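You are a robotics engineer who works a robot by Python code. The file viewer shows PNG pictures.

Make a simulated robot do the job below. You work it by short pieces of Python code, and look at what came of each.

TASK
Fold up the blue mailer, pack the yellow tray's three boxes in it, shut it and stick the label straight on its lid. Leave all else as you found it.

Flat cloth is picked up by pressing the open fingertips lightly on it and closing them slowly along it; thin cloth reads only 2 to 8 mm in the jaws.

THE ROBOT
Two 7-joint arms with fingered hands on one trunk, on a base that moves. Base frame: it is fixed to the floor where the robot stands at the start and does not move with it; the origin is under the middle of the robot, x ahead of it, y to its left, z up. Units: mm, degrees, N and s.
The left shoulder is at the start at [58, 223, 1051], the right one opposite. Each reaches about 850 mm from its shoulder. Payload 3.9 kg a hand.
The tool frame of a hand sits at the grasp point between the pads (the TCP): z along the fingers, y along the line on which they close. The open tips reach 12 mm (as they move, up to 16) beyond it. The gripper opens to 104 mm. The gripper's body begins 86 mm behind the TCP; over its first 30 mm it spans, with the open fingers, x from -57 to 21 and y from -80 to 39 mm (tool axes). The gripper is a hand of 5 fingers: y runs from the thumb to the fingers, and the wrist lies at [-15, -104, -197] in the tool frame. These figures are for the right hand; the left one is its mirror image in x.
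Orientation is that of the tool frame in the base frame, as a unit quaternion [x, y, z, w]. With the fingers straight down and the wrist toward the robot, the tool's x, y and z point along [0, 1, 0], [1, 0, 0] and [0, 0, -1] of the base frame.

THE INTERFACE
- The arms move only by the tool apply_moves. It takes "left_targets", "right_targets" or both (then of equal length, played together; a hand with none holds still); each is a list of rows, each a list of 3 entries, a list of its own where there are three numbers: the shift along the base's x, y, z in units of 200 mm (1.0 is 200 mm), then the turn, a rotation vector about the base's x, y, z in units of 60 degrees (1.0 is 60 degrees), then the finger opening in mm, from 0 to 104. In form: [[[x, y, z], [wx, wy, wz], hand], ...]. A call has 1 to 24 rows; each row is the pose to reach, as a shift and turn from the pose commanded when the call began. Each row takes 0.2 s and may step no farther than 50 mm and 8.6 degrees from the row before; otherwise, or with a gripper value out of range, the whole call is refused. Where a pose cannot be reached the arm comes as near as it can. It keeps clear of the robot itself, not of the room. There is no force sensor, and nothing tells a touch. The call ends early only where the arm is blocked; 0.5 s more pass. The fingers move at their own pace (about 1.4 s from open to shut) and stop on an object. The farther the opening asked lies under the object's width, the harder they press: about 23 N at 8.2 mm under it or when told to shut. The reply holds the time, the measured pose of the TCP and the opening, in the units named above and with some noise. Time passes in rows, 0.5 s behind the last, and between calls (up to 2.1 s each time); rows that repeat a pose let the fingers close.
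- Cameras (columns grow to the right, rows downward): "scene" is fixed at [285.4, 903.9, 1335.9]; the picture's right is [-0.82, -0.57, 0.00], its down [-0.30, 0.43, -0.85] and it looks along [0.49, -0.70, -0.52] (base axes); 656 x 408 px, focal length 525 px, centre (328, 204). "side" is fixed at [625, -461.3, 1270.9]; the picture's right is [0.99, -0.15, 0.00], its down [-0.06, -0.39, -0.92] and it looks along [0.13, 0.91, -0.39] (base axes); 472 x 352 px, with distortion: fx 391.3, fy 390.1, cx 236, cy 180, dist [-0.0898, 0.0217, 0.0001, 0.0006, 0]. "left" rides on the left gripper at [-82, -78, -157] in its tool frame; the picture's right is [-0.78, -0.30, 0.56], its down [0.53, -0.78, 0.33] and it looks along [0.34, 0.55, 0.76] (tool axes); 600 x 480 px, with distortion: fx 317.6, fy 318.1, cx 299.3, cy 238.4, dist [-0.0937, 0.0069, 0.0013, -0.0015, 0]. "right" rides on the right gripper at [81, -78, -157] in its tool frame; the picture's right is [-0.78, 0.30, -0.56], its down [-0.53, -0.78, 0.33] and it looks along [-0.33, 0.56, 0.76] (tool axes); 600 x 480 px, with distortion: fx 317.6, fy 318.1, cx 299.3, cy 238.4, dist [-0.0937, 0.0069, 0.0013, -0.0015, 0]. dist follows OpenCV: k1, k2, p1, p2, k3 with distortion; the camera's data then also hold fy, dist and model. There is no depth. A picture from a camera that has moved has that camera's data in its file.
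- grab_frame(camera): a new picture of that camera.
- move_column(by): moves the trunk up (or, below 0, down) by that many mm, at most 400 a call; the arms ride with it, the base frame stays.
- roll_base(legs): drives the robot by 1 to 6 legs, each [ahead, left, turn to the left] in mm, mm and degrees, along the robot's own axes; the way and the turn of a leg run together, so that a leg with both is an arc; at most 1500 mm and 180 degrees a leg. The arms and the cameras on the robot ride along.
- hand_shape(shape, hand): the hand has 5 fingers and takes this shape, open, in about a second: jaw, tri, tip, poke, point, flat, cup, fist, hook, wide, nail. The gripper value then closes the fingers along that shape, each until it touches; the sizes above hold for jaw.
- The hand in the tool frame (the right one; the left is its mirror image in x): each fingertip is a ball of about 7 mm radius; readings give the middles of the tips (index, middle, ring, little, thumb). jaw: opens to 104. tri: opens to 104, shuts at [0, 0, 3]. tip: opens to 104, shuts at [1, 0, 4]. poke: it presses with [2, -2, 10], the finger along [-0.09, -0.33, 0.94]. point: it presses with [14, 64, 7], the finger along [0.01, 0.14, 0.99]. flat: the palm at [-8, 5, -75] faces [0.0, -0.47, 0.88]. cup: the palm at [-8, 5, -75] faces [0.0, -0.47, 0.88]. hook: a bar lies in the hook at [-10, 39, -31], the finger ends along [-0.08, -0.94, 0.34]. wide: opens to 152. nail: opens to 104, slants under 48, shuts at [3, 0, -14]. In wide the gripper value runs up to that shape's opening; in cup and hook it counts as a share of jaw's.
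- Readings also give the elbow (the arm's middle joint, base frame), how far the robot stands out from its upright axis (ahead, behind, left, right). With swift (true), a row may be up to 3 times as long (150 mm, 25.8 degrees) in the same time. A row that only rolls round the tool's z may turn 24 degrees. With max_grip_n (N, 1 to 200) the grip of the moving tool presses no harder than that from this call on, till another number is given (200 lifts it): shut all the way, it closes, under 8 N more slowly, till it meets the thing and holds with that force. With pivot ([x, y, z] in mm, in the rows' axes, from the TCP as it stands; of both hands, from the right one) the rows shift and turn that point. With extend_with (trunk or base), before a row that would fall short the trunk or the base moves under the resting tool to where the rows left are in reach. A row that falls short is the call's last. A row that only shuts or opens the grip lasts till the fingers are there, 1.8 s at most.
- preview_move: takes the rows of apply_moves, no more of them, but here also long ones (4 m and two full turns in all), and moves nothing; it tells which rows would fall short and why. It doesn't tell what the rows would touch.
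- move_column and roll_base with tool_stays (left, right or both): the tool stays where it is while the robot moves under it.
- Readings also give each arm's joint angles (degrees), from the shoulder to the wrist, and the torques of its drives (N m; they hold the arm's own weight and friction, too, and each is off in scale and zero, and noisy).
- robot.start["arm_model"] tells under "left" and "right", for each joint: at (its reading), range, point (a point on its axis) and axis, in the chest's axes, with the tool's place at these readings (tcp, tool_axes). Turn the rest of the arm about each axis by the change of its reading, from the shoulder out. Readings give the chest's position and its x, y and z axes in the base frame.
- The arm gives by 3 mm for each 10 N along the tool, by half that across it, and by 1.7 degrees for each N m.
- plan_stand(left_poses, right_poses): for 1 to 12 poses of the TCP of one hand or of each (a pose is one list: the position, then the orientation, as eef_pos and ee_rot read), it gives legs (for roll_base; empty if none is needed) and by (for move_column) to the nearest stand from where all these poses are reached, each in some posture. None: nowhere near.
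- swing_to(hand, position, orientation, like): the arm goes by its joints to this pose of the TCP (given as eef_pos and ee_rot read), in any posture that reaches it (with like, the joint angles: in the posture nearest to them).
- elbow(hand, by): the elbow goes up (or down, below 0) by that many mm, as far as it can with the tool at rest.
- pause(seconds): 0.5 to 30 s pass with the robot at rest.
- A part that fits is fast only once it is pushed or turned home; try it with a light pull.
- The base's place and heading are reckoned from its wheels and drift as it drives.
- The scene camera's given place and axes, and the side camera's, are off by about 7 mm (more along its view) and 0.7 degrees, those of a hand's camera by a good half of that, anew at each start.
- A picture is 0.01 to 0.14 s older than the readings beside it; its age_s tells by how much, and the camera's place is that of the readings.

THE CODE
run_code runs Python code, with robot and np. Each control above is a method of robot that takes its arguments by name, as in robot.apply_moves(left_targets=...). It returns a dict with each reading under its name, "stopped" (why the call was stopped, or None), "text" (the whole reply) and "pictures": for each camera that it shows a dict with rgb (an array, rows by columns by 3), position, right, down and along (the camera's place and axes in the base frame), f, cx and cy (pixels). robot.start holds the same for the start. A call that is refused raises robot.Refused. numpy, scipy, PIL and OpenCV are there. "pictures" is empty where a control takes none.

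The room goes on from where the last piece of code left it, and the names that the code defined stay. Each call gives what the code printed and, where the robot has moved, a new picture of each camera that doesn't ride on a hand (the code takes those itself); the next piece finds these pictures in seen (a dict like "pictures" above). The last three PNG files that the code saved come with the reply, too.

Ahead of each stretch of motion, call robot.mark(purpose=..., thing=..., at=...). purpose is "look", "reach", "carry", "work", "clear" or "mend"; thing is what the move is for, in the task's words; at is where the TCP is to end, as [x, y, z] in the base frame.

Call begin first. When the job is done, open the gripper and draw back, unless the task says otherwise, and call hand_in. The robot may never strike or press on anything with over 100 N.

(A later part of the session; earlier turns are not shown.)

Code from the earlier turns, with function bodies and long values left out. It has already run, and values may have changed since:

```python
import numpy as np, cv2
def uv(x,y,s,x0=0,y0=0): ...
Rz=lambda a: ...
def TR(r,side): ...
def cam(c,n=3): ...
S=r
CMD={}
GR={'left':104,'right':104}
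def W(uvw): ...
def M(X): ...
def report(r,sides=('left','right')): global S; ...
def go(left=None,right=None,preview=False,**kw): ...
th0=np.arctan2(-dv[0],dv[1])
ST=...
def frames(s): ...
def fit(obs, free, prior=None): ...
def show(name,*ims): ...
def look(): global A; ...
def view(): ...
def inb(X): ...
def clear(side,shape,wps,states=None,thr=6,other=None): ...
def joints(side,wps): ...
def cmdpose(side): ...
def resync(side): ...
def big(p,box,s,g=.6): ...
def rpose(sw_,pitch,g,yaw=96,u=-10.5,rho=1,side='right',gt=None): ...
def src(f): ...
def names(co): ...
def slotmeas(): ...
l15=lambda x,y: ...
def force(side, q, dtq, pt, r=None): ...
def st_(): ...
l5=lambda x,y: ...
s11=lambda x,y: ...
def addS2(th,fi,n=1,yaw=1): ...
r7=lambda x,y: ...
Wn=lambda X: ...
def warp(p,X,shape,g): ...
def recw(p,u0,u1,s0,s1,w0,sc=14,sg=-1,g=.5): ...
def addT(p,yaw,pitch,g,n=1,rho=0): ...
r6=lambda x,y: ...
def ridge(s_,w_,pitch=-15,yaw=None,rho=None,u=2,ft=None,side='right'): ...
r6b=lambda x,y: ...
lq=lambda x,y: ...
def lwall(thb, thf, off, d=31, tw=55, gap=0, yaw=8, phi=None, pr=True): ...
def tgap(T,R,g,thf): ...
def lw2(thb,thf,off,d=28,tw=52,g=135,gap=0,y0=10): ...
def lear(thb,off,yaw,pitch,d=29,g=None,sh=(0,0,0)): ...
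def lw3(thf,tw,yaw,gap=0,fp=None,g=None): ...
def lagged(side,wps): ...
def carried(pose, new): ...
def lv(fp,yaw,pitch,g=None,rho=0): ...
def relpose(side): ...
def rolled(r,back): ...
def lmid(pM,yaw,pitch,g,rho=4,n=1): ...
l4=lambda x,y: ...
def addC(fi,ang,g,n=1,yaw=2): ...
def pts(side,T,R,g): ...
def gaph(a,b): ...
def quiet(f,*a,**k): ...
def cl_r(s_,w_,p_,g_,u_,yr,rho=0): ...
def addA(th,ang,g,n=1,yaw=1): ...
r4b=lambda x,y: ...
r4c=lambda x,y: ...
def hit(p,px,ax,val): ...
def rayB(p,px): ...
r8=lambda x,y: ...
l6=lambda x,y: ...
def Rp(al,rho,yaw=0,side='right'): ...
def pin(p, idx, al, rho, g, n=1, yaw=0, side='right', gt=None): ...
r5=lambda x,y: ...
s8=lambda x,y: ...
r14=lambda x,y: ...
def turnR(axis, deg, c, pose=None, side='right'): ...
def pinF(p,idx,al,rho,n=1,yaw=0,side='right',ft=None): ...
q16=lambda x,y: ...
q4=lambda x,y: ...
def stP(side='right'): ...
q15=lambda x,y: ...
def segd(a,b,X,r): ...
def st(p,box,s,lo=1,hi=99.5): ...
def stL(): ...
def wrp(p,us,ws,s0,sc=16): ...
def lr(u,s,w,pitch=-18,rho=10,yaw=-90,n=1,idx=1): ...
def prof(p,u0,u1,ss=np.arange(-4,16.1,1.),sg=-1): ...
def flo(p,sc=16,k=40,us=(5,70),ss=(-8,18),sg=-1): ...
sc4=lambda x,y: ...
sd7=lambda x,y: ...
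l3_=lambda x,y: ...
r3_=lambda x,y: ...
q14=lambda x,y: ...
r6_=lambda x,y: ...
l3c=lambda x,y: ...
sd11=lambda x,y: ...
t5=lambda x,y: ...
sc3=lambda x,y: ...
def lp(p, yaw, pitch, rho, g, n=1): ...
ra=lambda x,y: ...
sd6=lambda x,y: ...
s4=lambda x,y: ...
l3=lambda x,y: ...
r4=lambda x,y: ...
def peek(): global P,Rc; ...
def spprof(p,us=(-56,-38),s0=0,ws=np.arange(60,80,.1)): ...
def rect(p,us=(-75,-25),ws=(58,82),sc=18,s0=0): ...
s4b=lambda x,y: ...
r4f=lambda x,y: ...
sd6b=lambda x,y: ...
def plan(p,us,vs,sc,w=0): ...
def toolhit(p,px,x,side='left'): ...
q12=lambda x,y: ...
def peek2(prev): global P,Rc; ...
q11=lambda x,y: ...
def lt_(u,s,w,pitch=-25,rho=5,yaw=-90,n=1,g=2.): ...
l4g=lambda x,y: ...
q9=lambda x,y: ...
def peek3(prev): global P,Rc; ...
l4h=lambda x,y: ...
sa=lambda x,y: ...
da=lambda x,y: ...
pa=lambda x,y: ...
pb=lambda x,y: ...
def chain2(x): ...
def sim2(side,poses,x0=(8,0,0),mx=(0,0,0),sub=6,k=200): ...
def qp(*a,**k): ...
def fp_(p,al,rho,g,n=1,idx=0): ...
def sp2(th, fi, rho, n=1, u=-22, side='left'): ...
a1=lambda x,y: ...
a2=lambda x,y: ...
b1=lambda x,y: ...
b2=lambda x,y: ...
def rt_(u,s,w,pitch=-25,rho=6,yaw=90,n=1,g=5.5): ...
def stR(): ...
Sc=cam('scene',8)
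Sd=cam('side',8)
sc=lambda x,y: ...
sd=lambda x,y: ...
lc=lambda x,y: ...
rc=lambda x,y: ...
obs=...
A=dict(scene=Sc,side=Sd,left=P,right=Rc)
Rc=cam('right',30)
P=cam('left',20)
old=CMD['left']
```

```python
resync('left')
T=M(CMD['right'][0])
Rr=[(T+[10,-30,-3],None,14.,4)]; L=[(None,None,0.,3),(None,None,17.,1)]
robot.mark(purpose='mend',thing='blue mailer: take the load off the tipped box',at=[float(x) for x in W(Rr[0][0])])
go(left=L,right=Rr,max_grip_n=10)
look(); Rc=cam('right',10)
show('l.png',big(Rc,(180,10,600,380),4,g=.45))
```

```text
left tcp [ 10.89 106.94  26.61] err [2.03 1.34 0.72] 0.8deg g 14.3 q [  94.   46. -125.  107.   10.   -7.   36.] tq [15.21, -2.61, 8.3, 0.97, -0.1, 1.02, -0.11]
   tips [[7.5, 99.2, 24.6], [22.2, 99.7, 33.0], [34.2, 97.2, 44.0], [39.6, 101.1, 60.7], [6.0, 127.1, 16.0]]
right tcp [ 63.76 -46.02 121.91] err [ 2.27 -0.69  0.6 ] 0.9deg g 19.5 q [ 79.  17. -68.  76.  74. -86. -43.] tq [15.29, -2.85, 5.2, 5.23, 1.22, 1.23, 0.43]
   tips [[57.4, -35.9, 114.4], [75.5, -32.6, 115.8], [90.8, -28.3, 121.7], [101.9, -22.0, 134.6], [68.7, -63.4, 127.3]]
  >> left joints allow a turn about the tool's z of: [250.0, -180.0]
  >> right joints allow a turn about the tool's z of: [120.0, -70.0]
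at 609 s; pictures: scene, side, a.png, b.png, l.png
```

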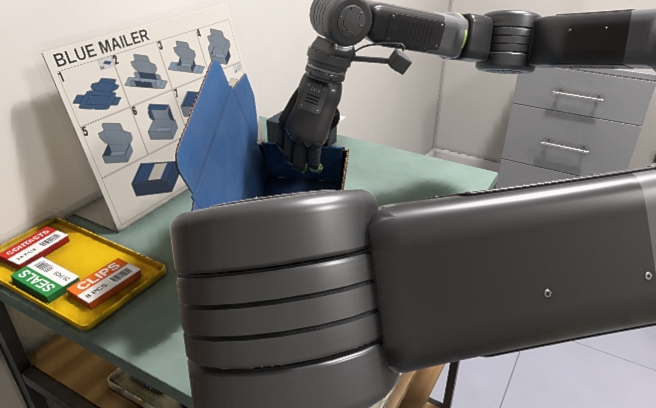

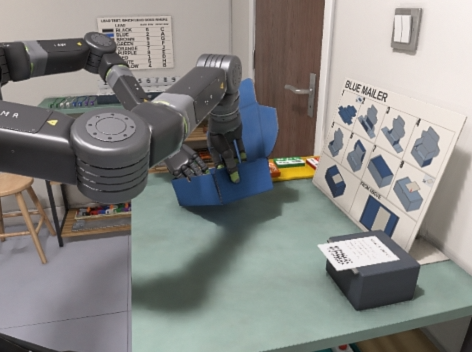

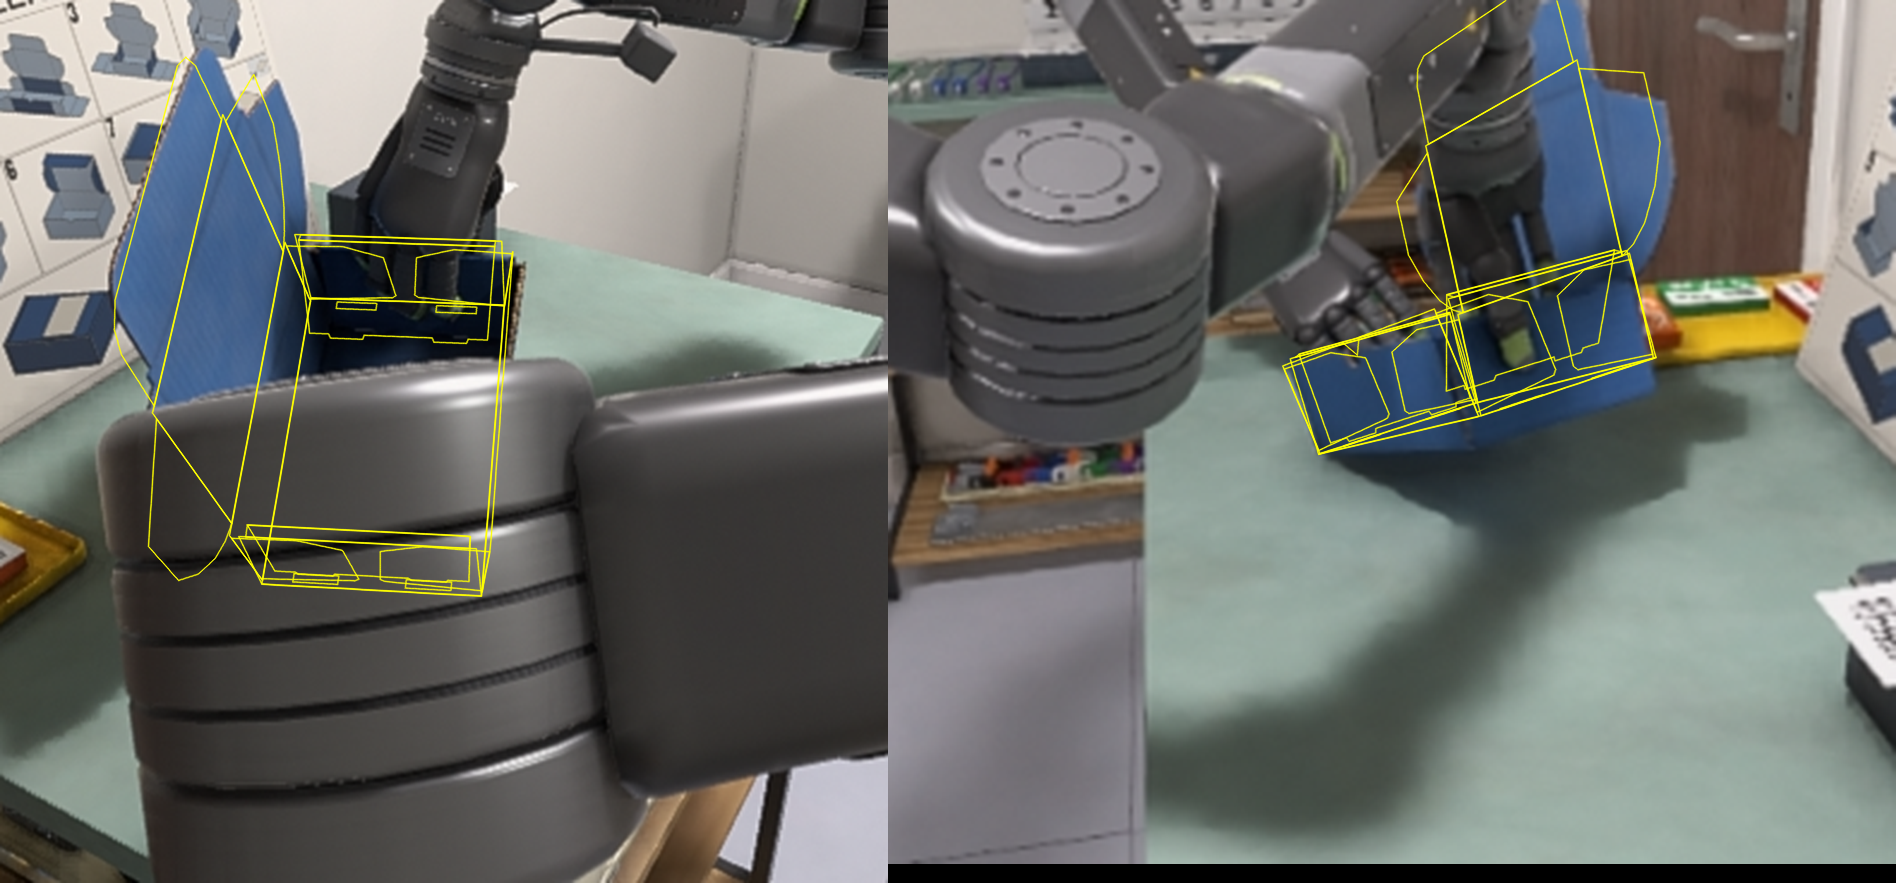

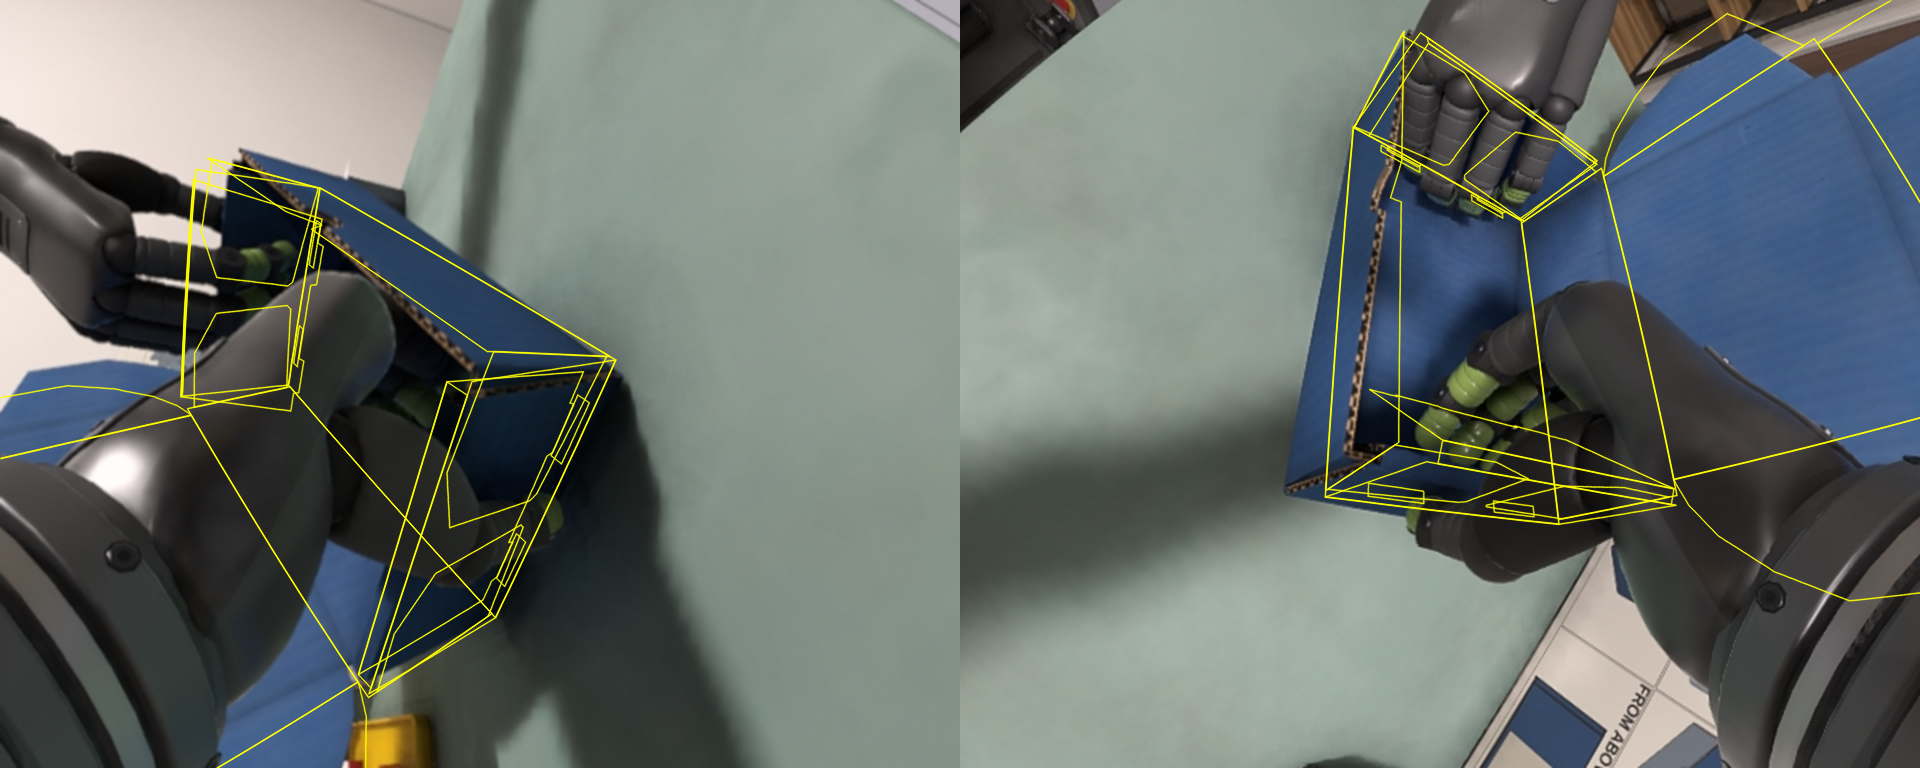

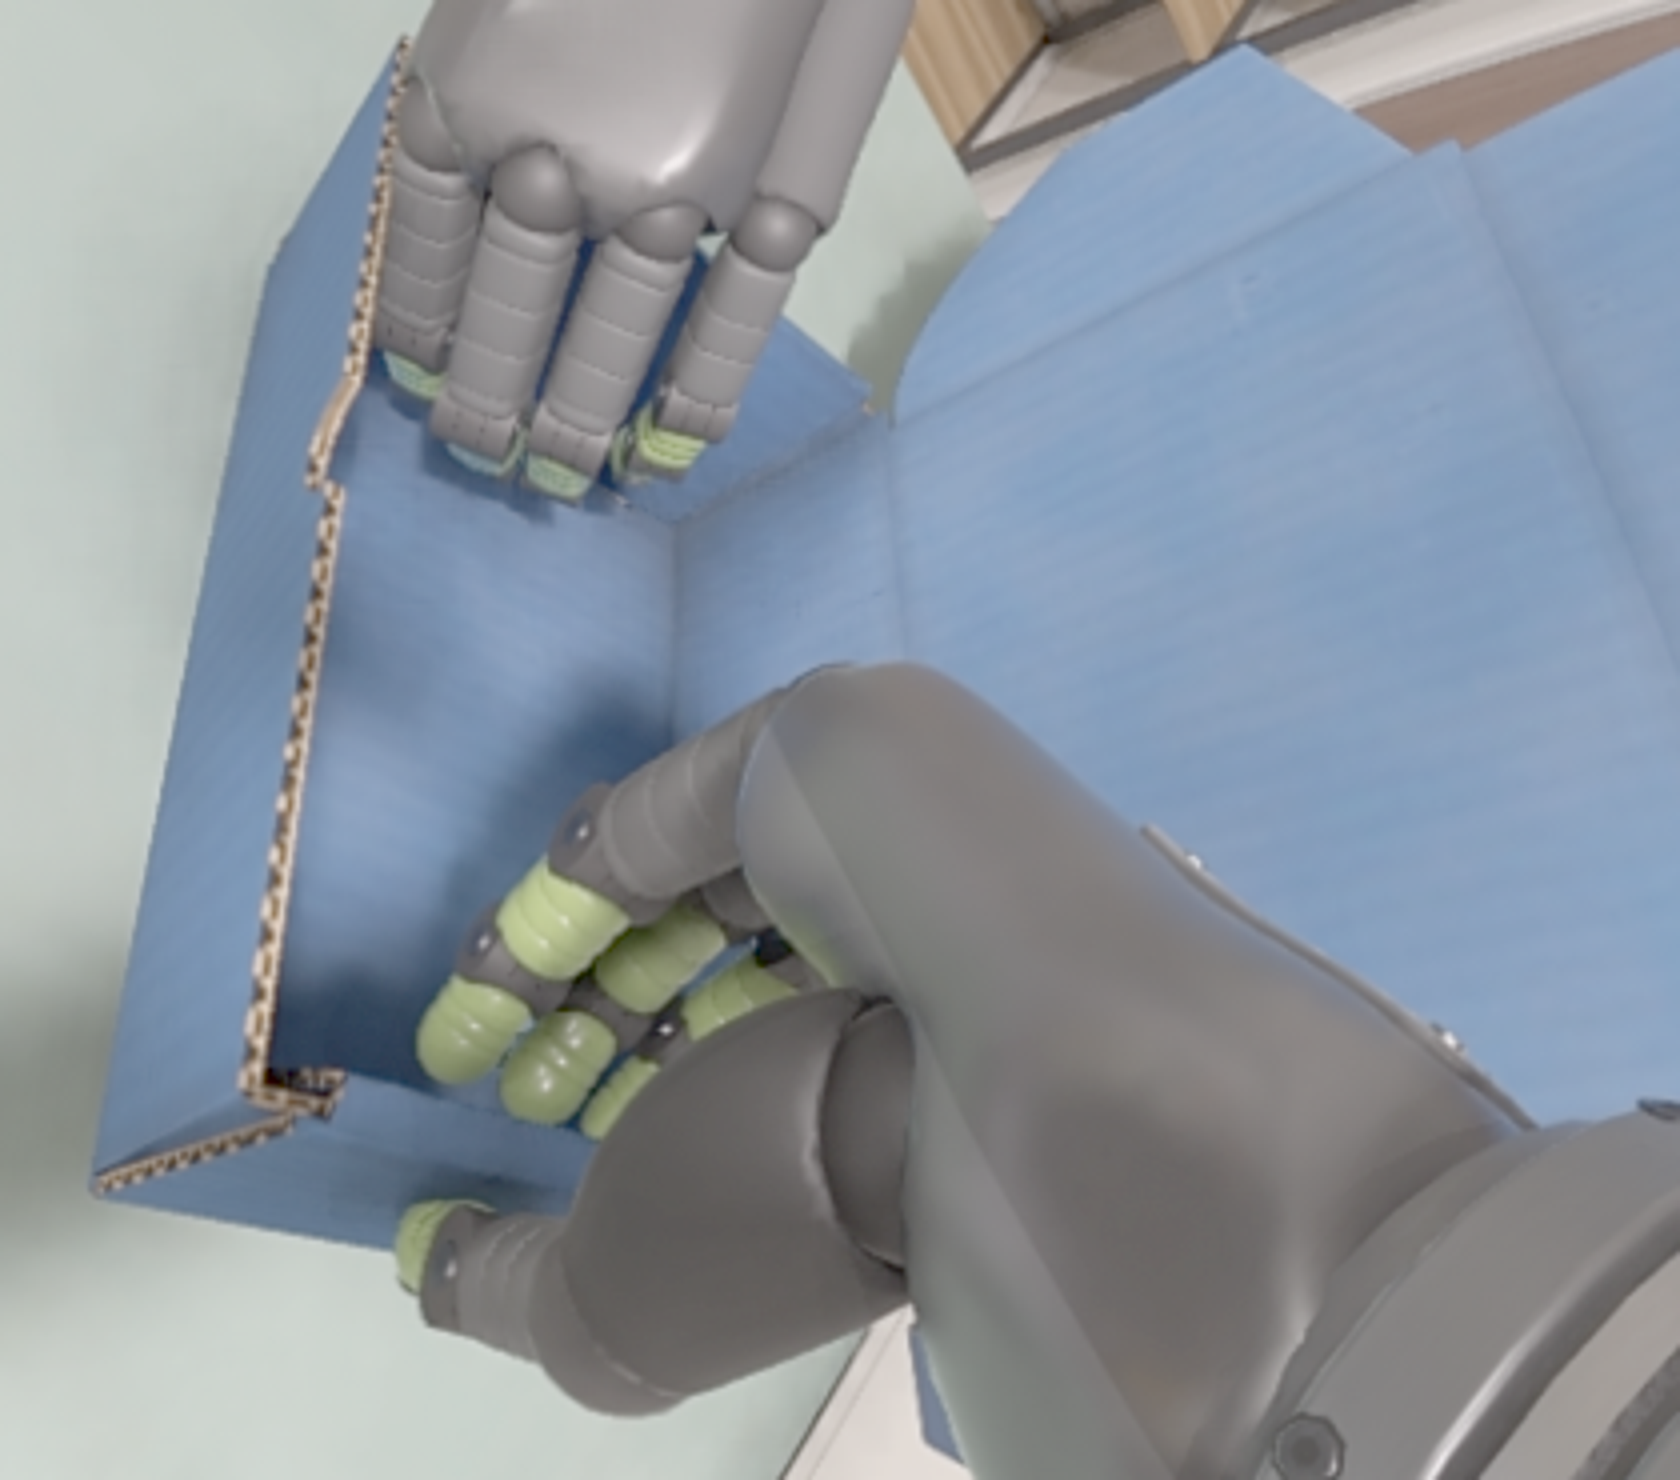

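```python
Rc=cam('right',30); P=A['left']; Sd=A['side']; Sc=A['scene']
obs=[(Rc,rc(92,1192),'base',(-68,-107,-2)),(Rc,rc(268,270),'base',(-68,107,-2)),(Rc,rc(405,38),'front',(-134,104.5)),(Rc,rc(248,1090),'front',(-134,-104.5)),(Rc,rc(1247,45),'dustL',(236,155.3)),(Rc,rc(675,522),'base',(68,101,0)),
(P,b1(626,375),'base',(-68,107,-2)),(P,b1(238,150),'front',(-134,-104.5)),(P,b1(477,367),'front',(-134,104.5)),
(Sd,a2(1470,450),'outR',(-68,-107,-2)),(Sd,a2(1655,395),'outR',(68,-107,-2)),(Sd,a2(1666,102),'dustR',(236,-155.3)),(Sc,a1(277,81),'dustR',(236,-155.3)),(Sc,a1(525,265),'front',(-134,-104.5))]
fit(obs,['u','v','w','yaw','roll','tilt']); view(); stP('right'); stP('left')
show('l.png',big(Rc,(262,85,372,155),16,g=.45))
```

```text
{'u': 60.8, 'v': 31.4, 'w': 41.1, 'yaw': 21.7, 'roll': -23.0, 'tilt': -0.1} res [[1.5, -3.3], [1.1, -0.5], [0.9, 0.6], [1.1, -1.0], [-0.5, 1.0], [2.6, 3.8], [-0.7, -1.6], [2.3, -1.4], [-0.0, -2.7], [0.7, -0.3], [0.5, -1.1], [-1.1, 1.1], [0.7, 1.4], [-0.3, 0.9]]
[[-28.2, 22.0, 44.6], [-10.2, 18.1, 44.5], [5.7, 14.3, 49.2], [18.3, 10.8, 61.8], [-27.9, -10.4, 44.8]] [[6.5, 12.4, 1.6], [-11.8, 14.3, 3.1], [-28.4, 15.5, -0.4], [-42.4, 15.9, -11.9], [-3.8, -18.3, 2.7]]
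F (array([ -4.9,  14.9, -10.1]), array([-0.4,  0.6,  0.3,  1.1, -0. ,  0.2, -0.2]))
[[-24.5, 24.4, 18.0], [-10.6, 32.3, 23.8], [-0.4, 42.8, 31.3], [6.0, 47.7, 47.4], [-15.5, -3.4, 20.4]] [[-5.1, 7.0, 0.7], [11.7, 9.1, 1.5], [27.1, 14.3, -1.0], [40.9, 13.7, -12.5], [-6.5, -22.0, 4.2]]
F (array([ -4.8, -16.3, -15.8]), array([-2.7,  1.9,  2. , -0. , -3.7,  1. , -0.4]))
at 609 s; pictures: a.png, b.png, l.png
```

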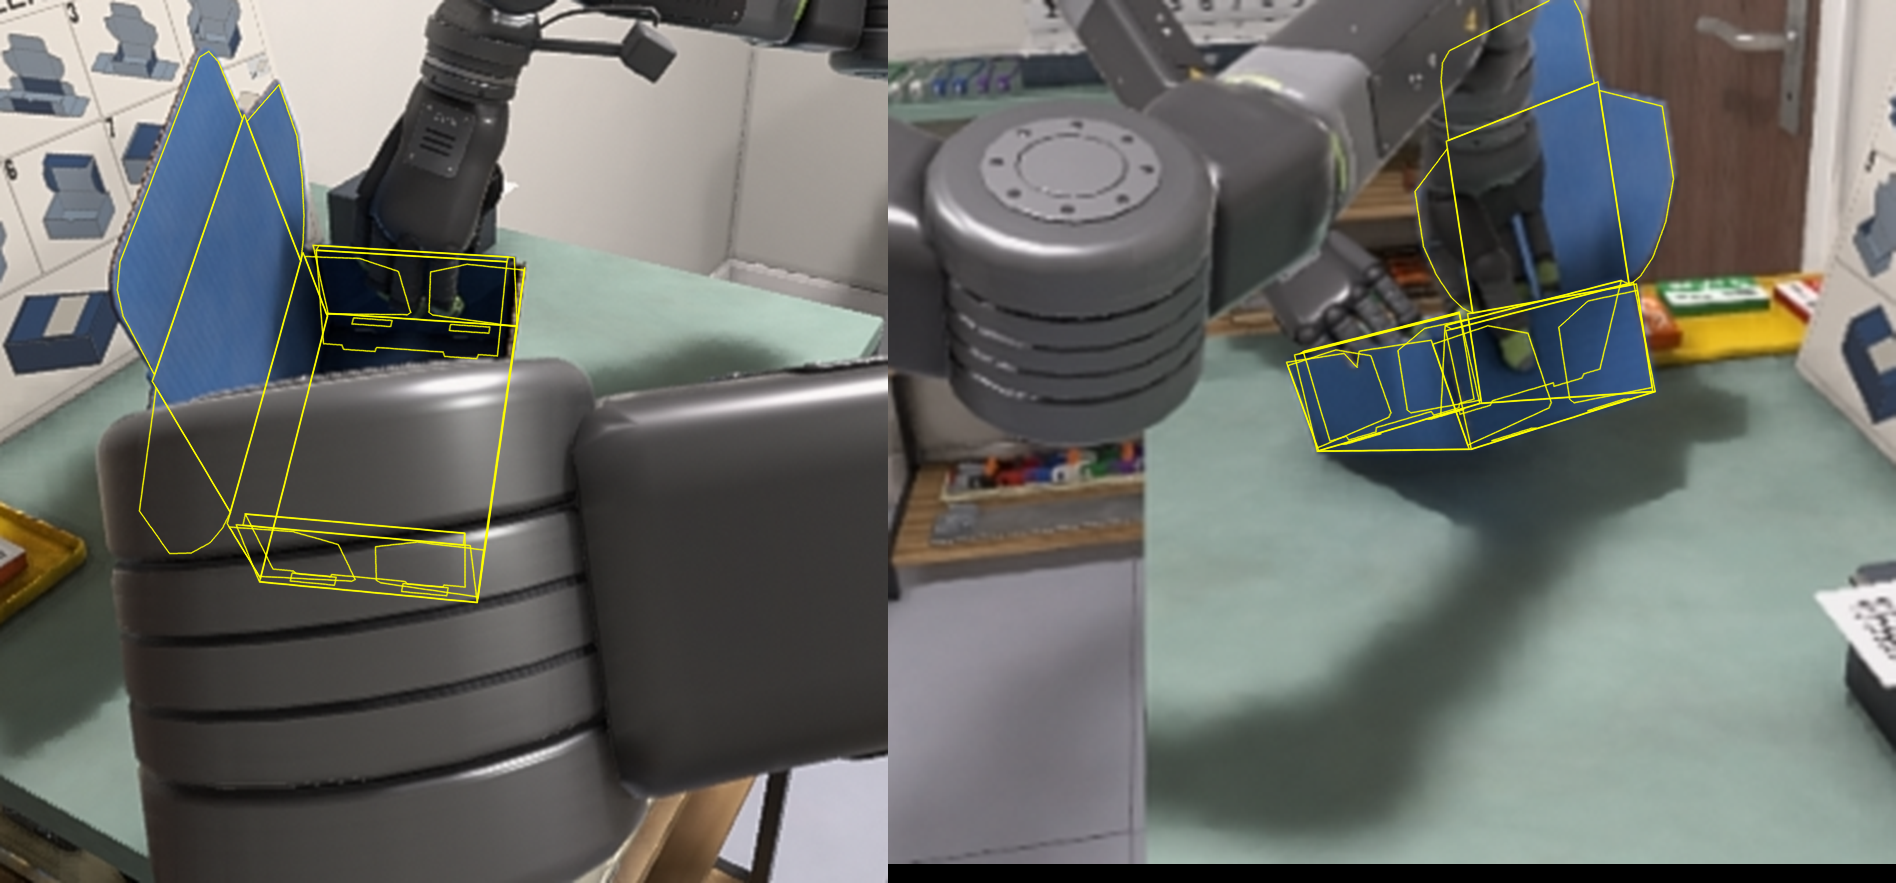

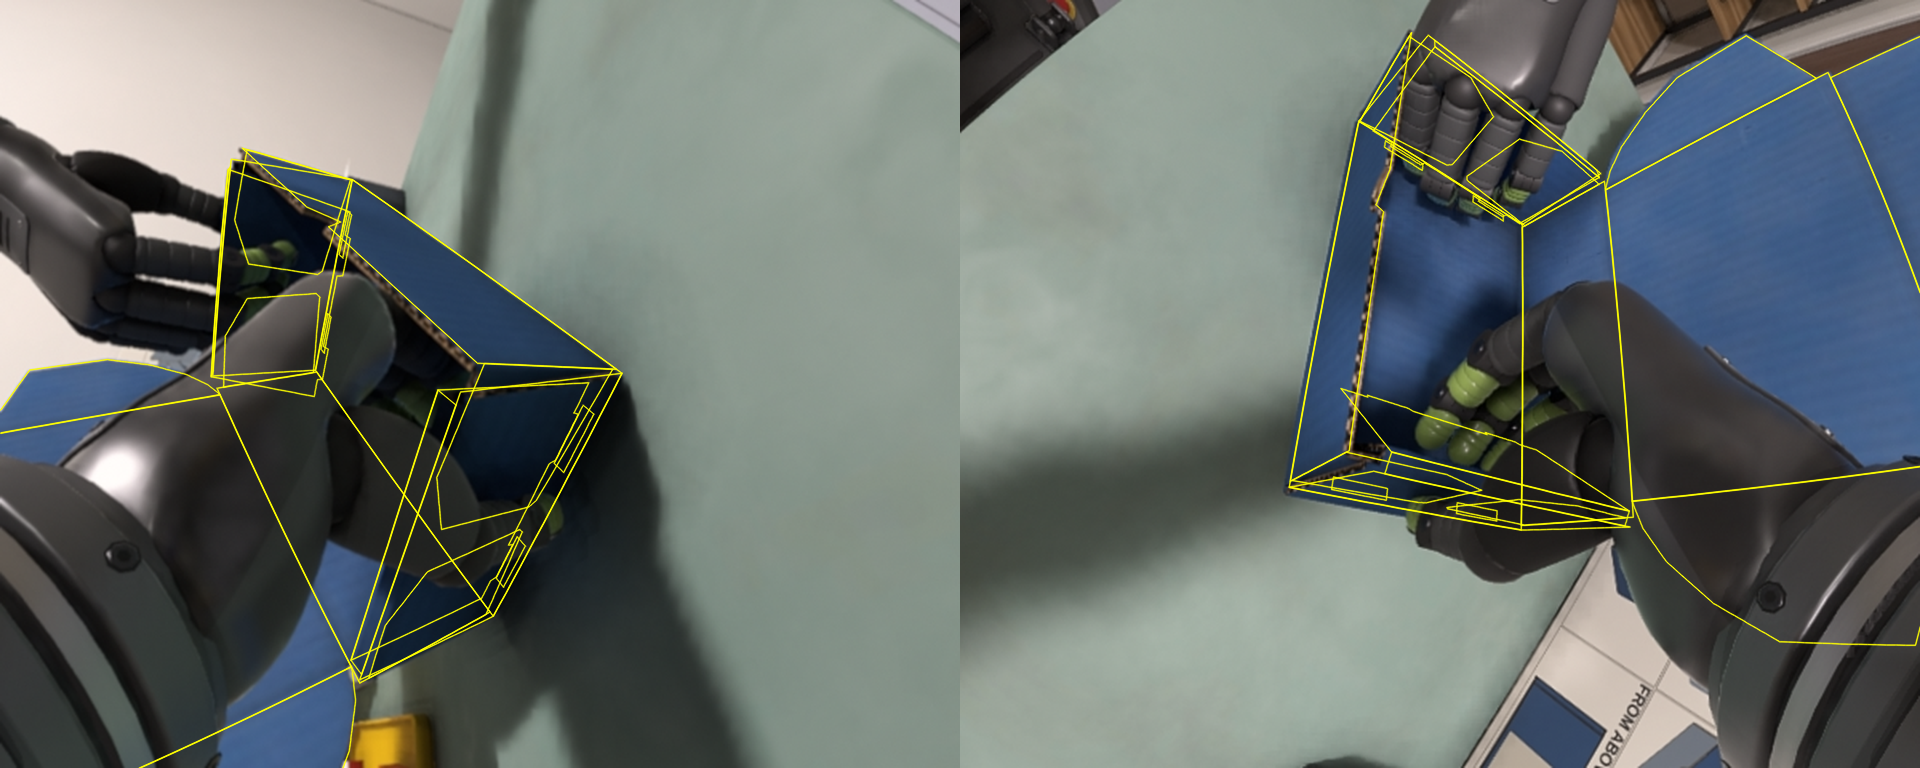

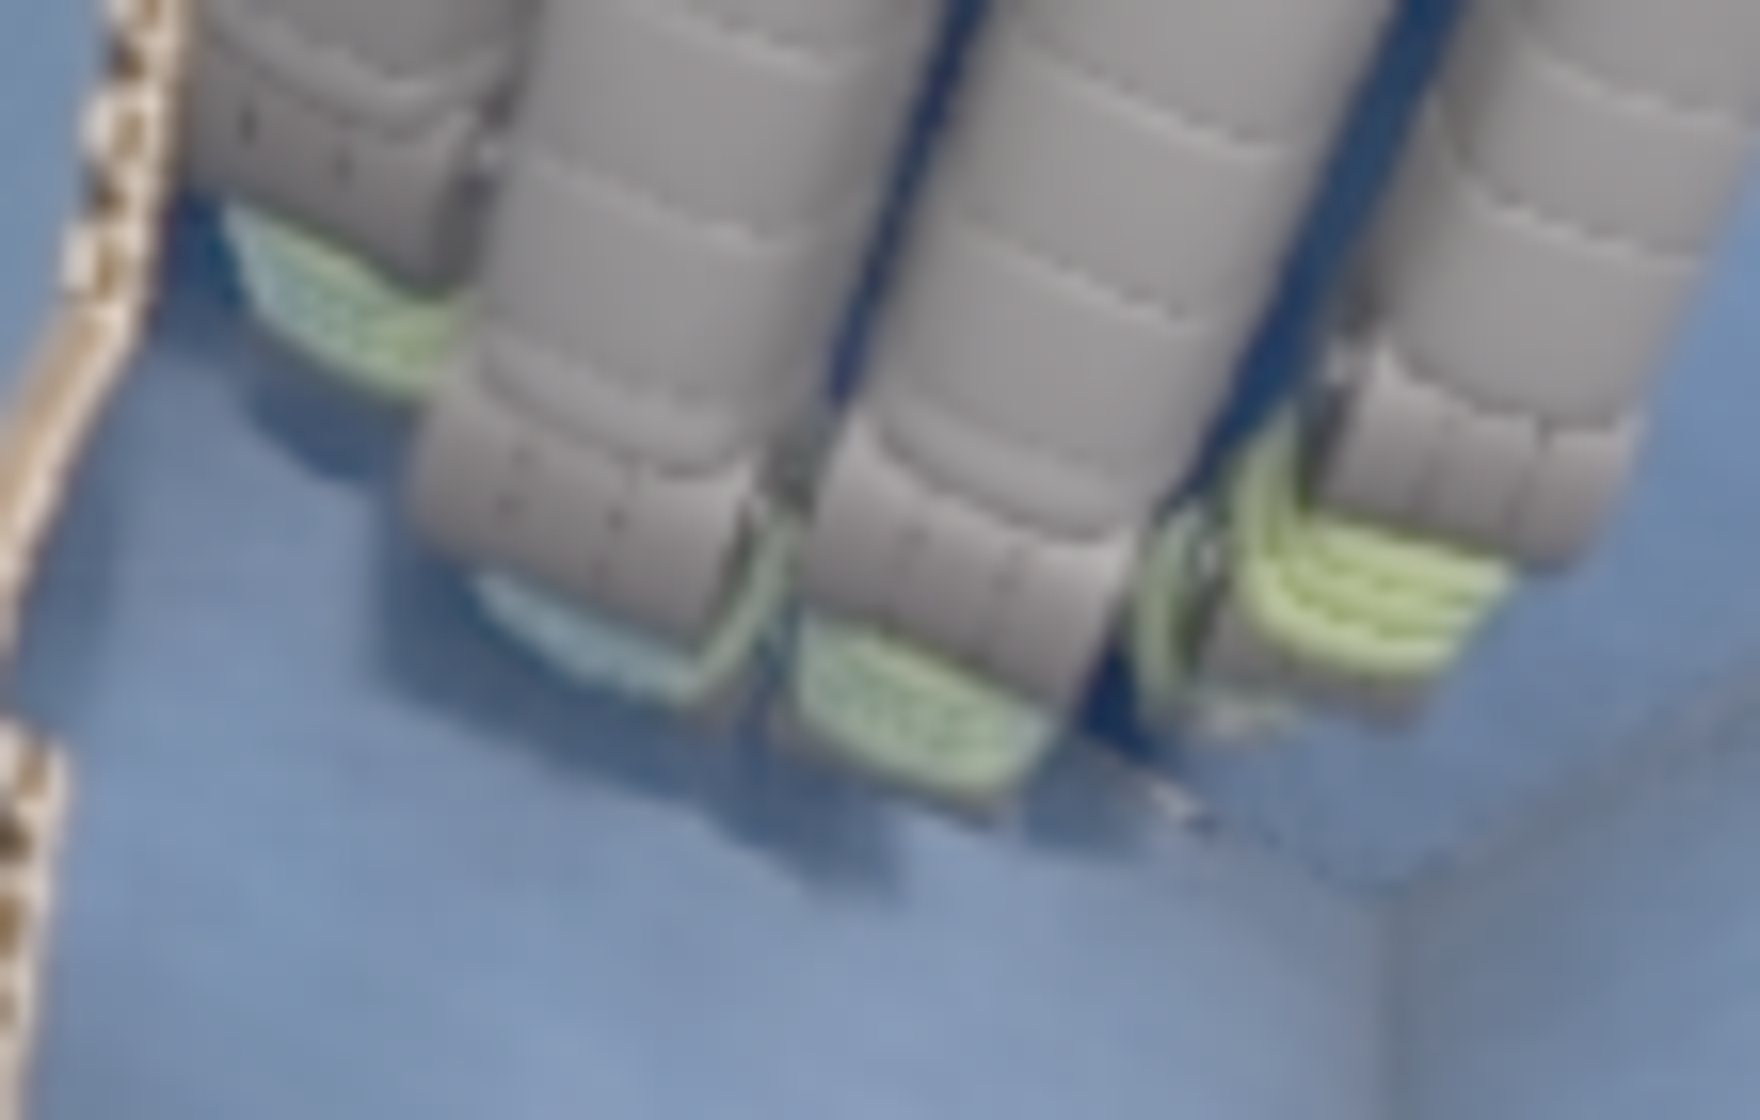

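```python
def Bm(s): return frames(dict(ST,**s))['base']
def ride(pose,s):
    D_=Bm(s)@np.linalg.inv(Bm({})); return D_[:3,:3]@pose[0]+D_[:3,3],Rz(th0)@D_[:3,:3]@Rz(th0).T@pose[1]
Bc=Bm({}); dT=lambda d:Bc[:3,:3]@np.array(d,float)
pR=(M(CMD['right'][0]),CMD['right'][1]); pL=(M(CMD['left'][0]),CMD['left'][1])
def bs(k):
    ro=ST['roll']*(1-k); return dict(u=ST['u']+(35-ST['u'])*k,v=ST['v']+(0-ST['v'])*k,yaw=ST['yaw']*(1-k),roll=ro,w=-107*np.sin(np.radians(ro))-.7*(1-k),tilt=0)
Rr=[(None,None,14.,4)]+[ride(pR,bs(k))+(14.,2) for k in (.33,.66,1.)]
L=[(pL[0]+dT([2,4,0]),None,34.,1),(pL[0]+dT([8,6,70]),None,34.,3),(pL[0]+dT([8,6,100])+[0,-10,5],None,25.,2),(pL[0]+dT([8,6,100])+[0,-35,20],None,12.,4)]
clear('left','jaw',L,[{},{},bs(.33),bs(1)],thr=8); joints('right',Rr); go(left=L,right=Rr,preview=True); print(Rr[-1][0],L[-1][0])
```

```text
0 wp 0 {'base': (2.5, 'i2'), 'front': (1.3, 'i1'), 'earLF': (-7.3, 't2'), 'outL': (-8.6, 't2'), 'spL': (-2.7, 't1'), 'inL': (-0.5, 't2')}
1 wp 1 {'front': (5.7, 'i1'), 'earLF': (0.9, 't2'), 'outL': (-1.0, 't2'), 'spL': (2.9, 't2'), 'inL': (7.9, 't2')}
2 wp 1 {'earLF': (2.2, 't2'), 'outL': (0.1, 't2'), 'spL': (1.7, 't2')}
3 wp 1 {'outL': (4.5, 't2'), 'spL': (4.5, 't2')}
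4 wp 2 {}
5 wp 2 {}
6 wp 3 {}
7 wp 3 {}
8 wp 3 {}
9 wp 3 {}
0 [87, 18, -82, 76, 83, -77, -41] 0.0 [-148. -308.  321.]
1 [87, 18, -83, 76, 84, -76, -41] 0.0 [-148. -308.  322.]
2 [87, 18, -83, 76, 84, -76, -41] 0.0 [-148. -308.  322.]
3 [87, 18, -83, 76, 84, -76, -41] 0.0 [-148. -308.  322.]
4 [84, 22, -81, 79, 83, -74, -37] 0.0 [-155. -328.  308.]
5 [81, 26, -79, 83, 82, -72, -34] 0.0 [-165. -347.  292.]
6 [77, 29, -76, 86, 81, -70, -31] 0.0 [-177. -366.  276.]
7 [73, 33, -73, 90, 80, -67, -29] 0.0 [-192. -383.  259.]
8 [68, 36, -70, 93, 78, -64, -26] 0.0 [-209. -400.  240.]
9 [63, 39, -67, 97, 76, -61, -23] 0.0 [-229. -415.  222.]
10 rows: every row is in reach
left fingertips at the last pose, as now bent (base frame): [[655.0, 429.0, 956.0], [669.0, 430.0, 963.0], [681.0, 431.0, 975.0], [687.0, 433.0, 993.0], [650.0, 459.0, 946.0]]
right fingertips at the last pose, as now bent (base frame): [[679.0, 241.0, 866.0], [696.0, 238.0, 866.0], [712.0, 235.0, 870.0], [725.0, 234.0, 883.0], [682.0, 209.0, 866.0]]
[  7.17 -97.15  45.91] [ -0.06 114.98 135.61]
at 609 s; pictures: scene, side
```

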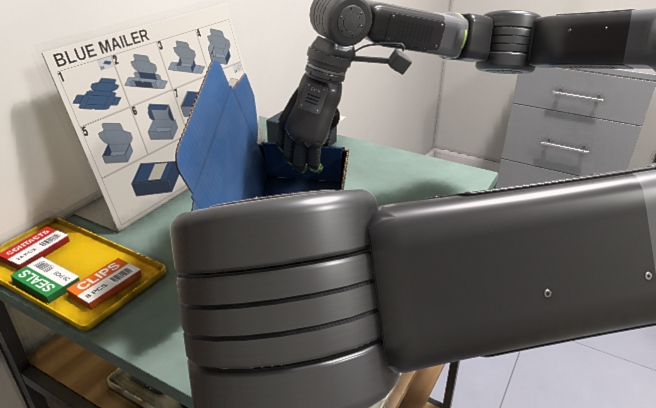

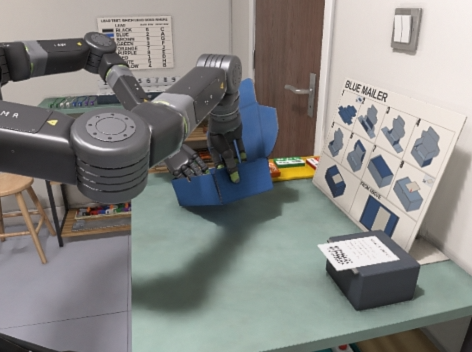

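```python
L=[(pL[0]+dT([2,11,0]),None,38.,1),(pL[0]+dT([8,13,70]),None,38.,3),(pL[0]+dT([8,10,100])+[0,-10,5],None,30.,2),(pL[0]+dT([8,6,100])+[0,-35,20],None,12.,4)]
robot.mark(purpose='mend',thing='blue mailer: set the tipped box flat again',at=[float(x) for x in W(Rr[-1][0])])
go(left=L,right=Rr,max_grip_n=10); ST.update(bs(1)); ST.update(spL=88,inL=90,outL=90,spR=75,inR=88,outR=89); yB=0
look(); stP()
```

```text
left tcp [  0.59 115.55 134.51] err [ 0.65  0.57 -1.1 ] 0.8deg g 11.8 q [ 122.   45. -141.  116.   21.   -4.   41.] tq [14.52, -3.12, 6.82, -1.42, 0.11, 0.33, -0.14]
   tips [[-1.5, 100.8, 130.2], [13.2, 103.9, 138.7], [24.8, 106.9, 150.8], [30.7, 108.3, 170.6], [0.5, 129.4, 129.9]]
right tcp [  7.36 -96.4   46.11] err [0.19 0.75 0.2 ] 1.3deg g 16.3 q [ 57.  38. -58.  96.  75. -65. -27.] tq [14.26, 3.62, 6.2, 3.57, 0.03, 0.68, 0.1]
   tips [[7.0, -81.4, 41.8], [23.0, -85.7, 42.1], [39.0, -90.2, 48.5], [52.3, -94.8, 61.3], [3.9, -109.4, 44.4]]
  >> left joints allow a turn about the tool's z of: [10.0, -130.0]
  >> right joints allow a turn about the tool's z of: [110.0, -150.0]
[[-28.0, 25.6, 42.8], [-12.0, 21.3, 43.1], [4.0, 16.8, 49.5], [17.3, 12.2, 62.3], [-31.1, -2.4, 45.4]] [[5.2, 14.2, 3.8], [-11.3, 15.0, 4.7], [-28.4, 15.5, -0.4], [-43.3, 15.1, -12.1], [-0.5, -13.4, 1.9]]
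F (array([-2.2, 27.1, -9.4]), array([-0.1,  1.1, -1.1,  2.1, -0.5,  0.5, -0.4]))
at 613 s; pictures: scene, side, a.png, b.png
```

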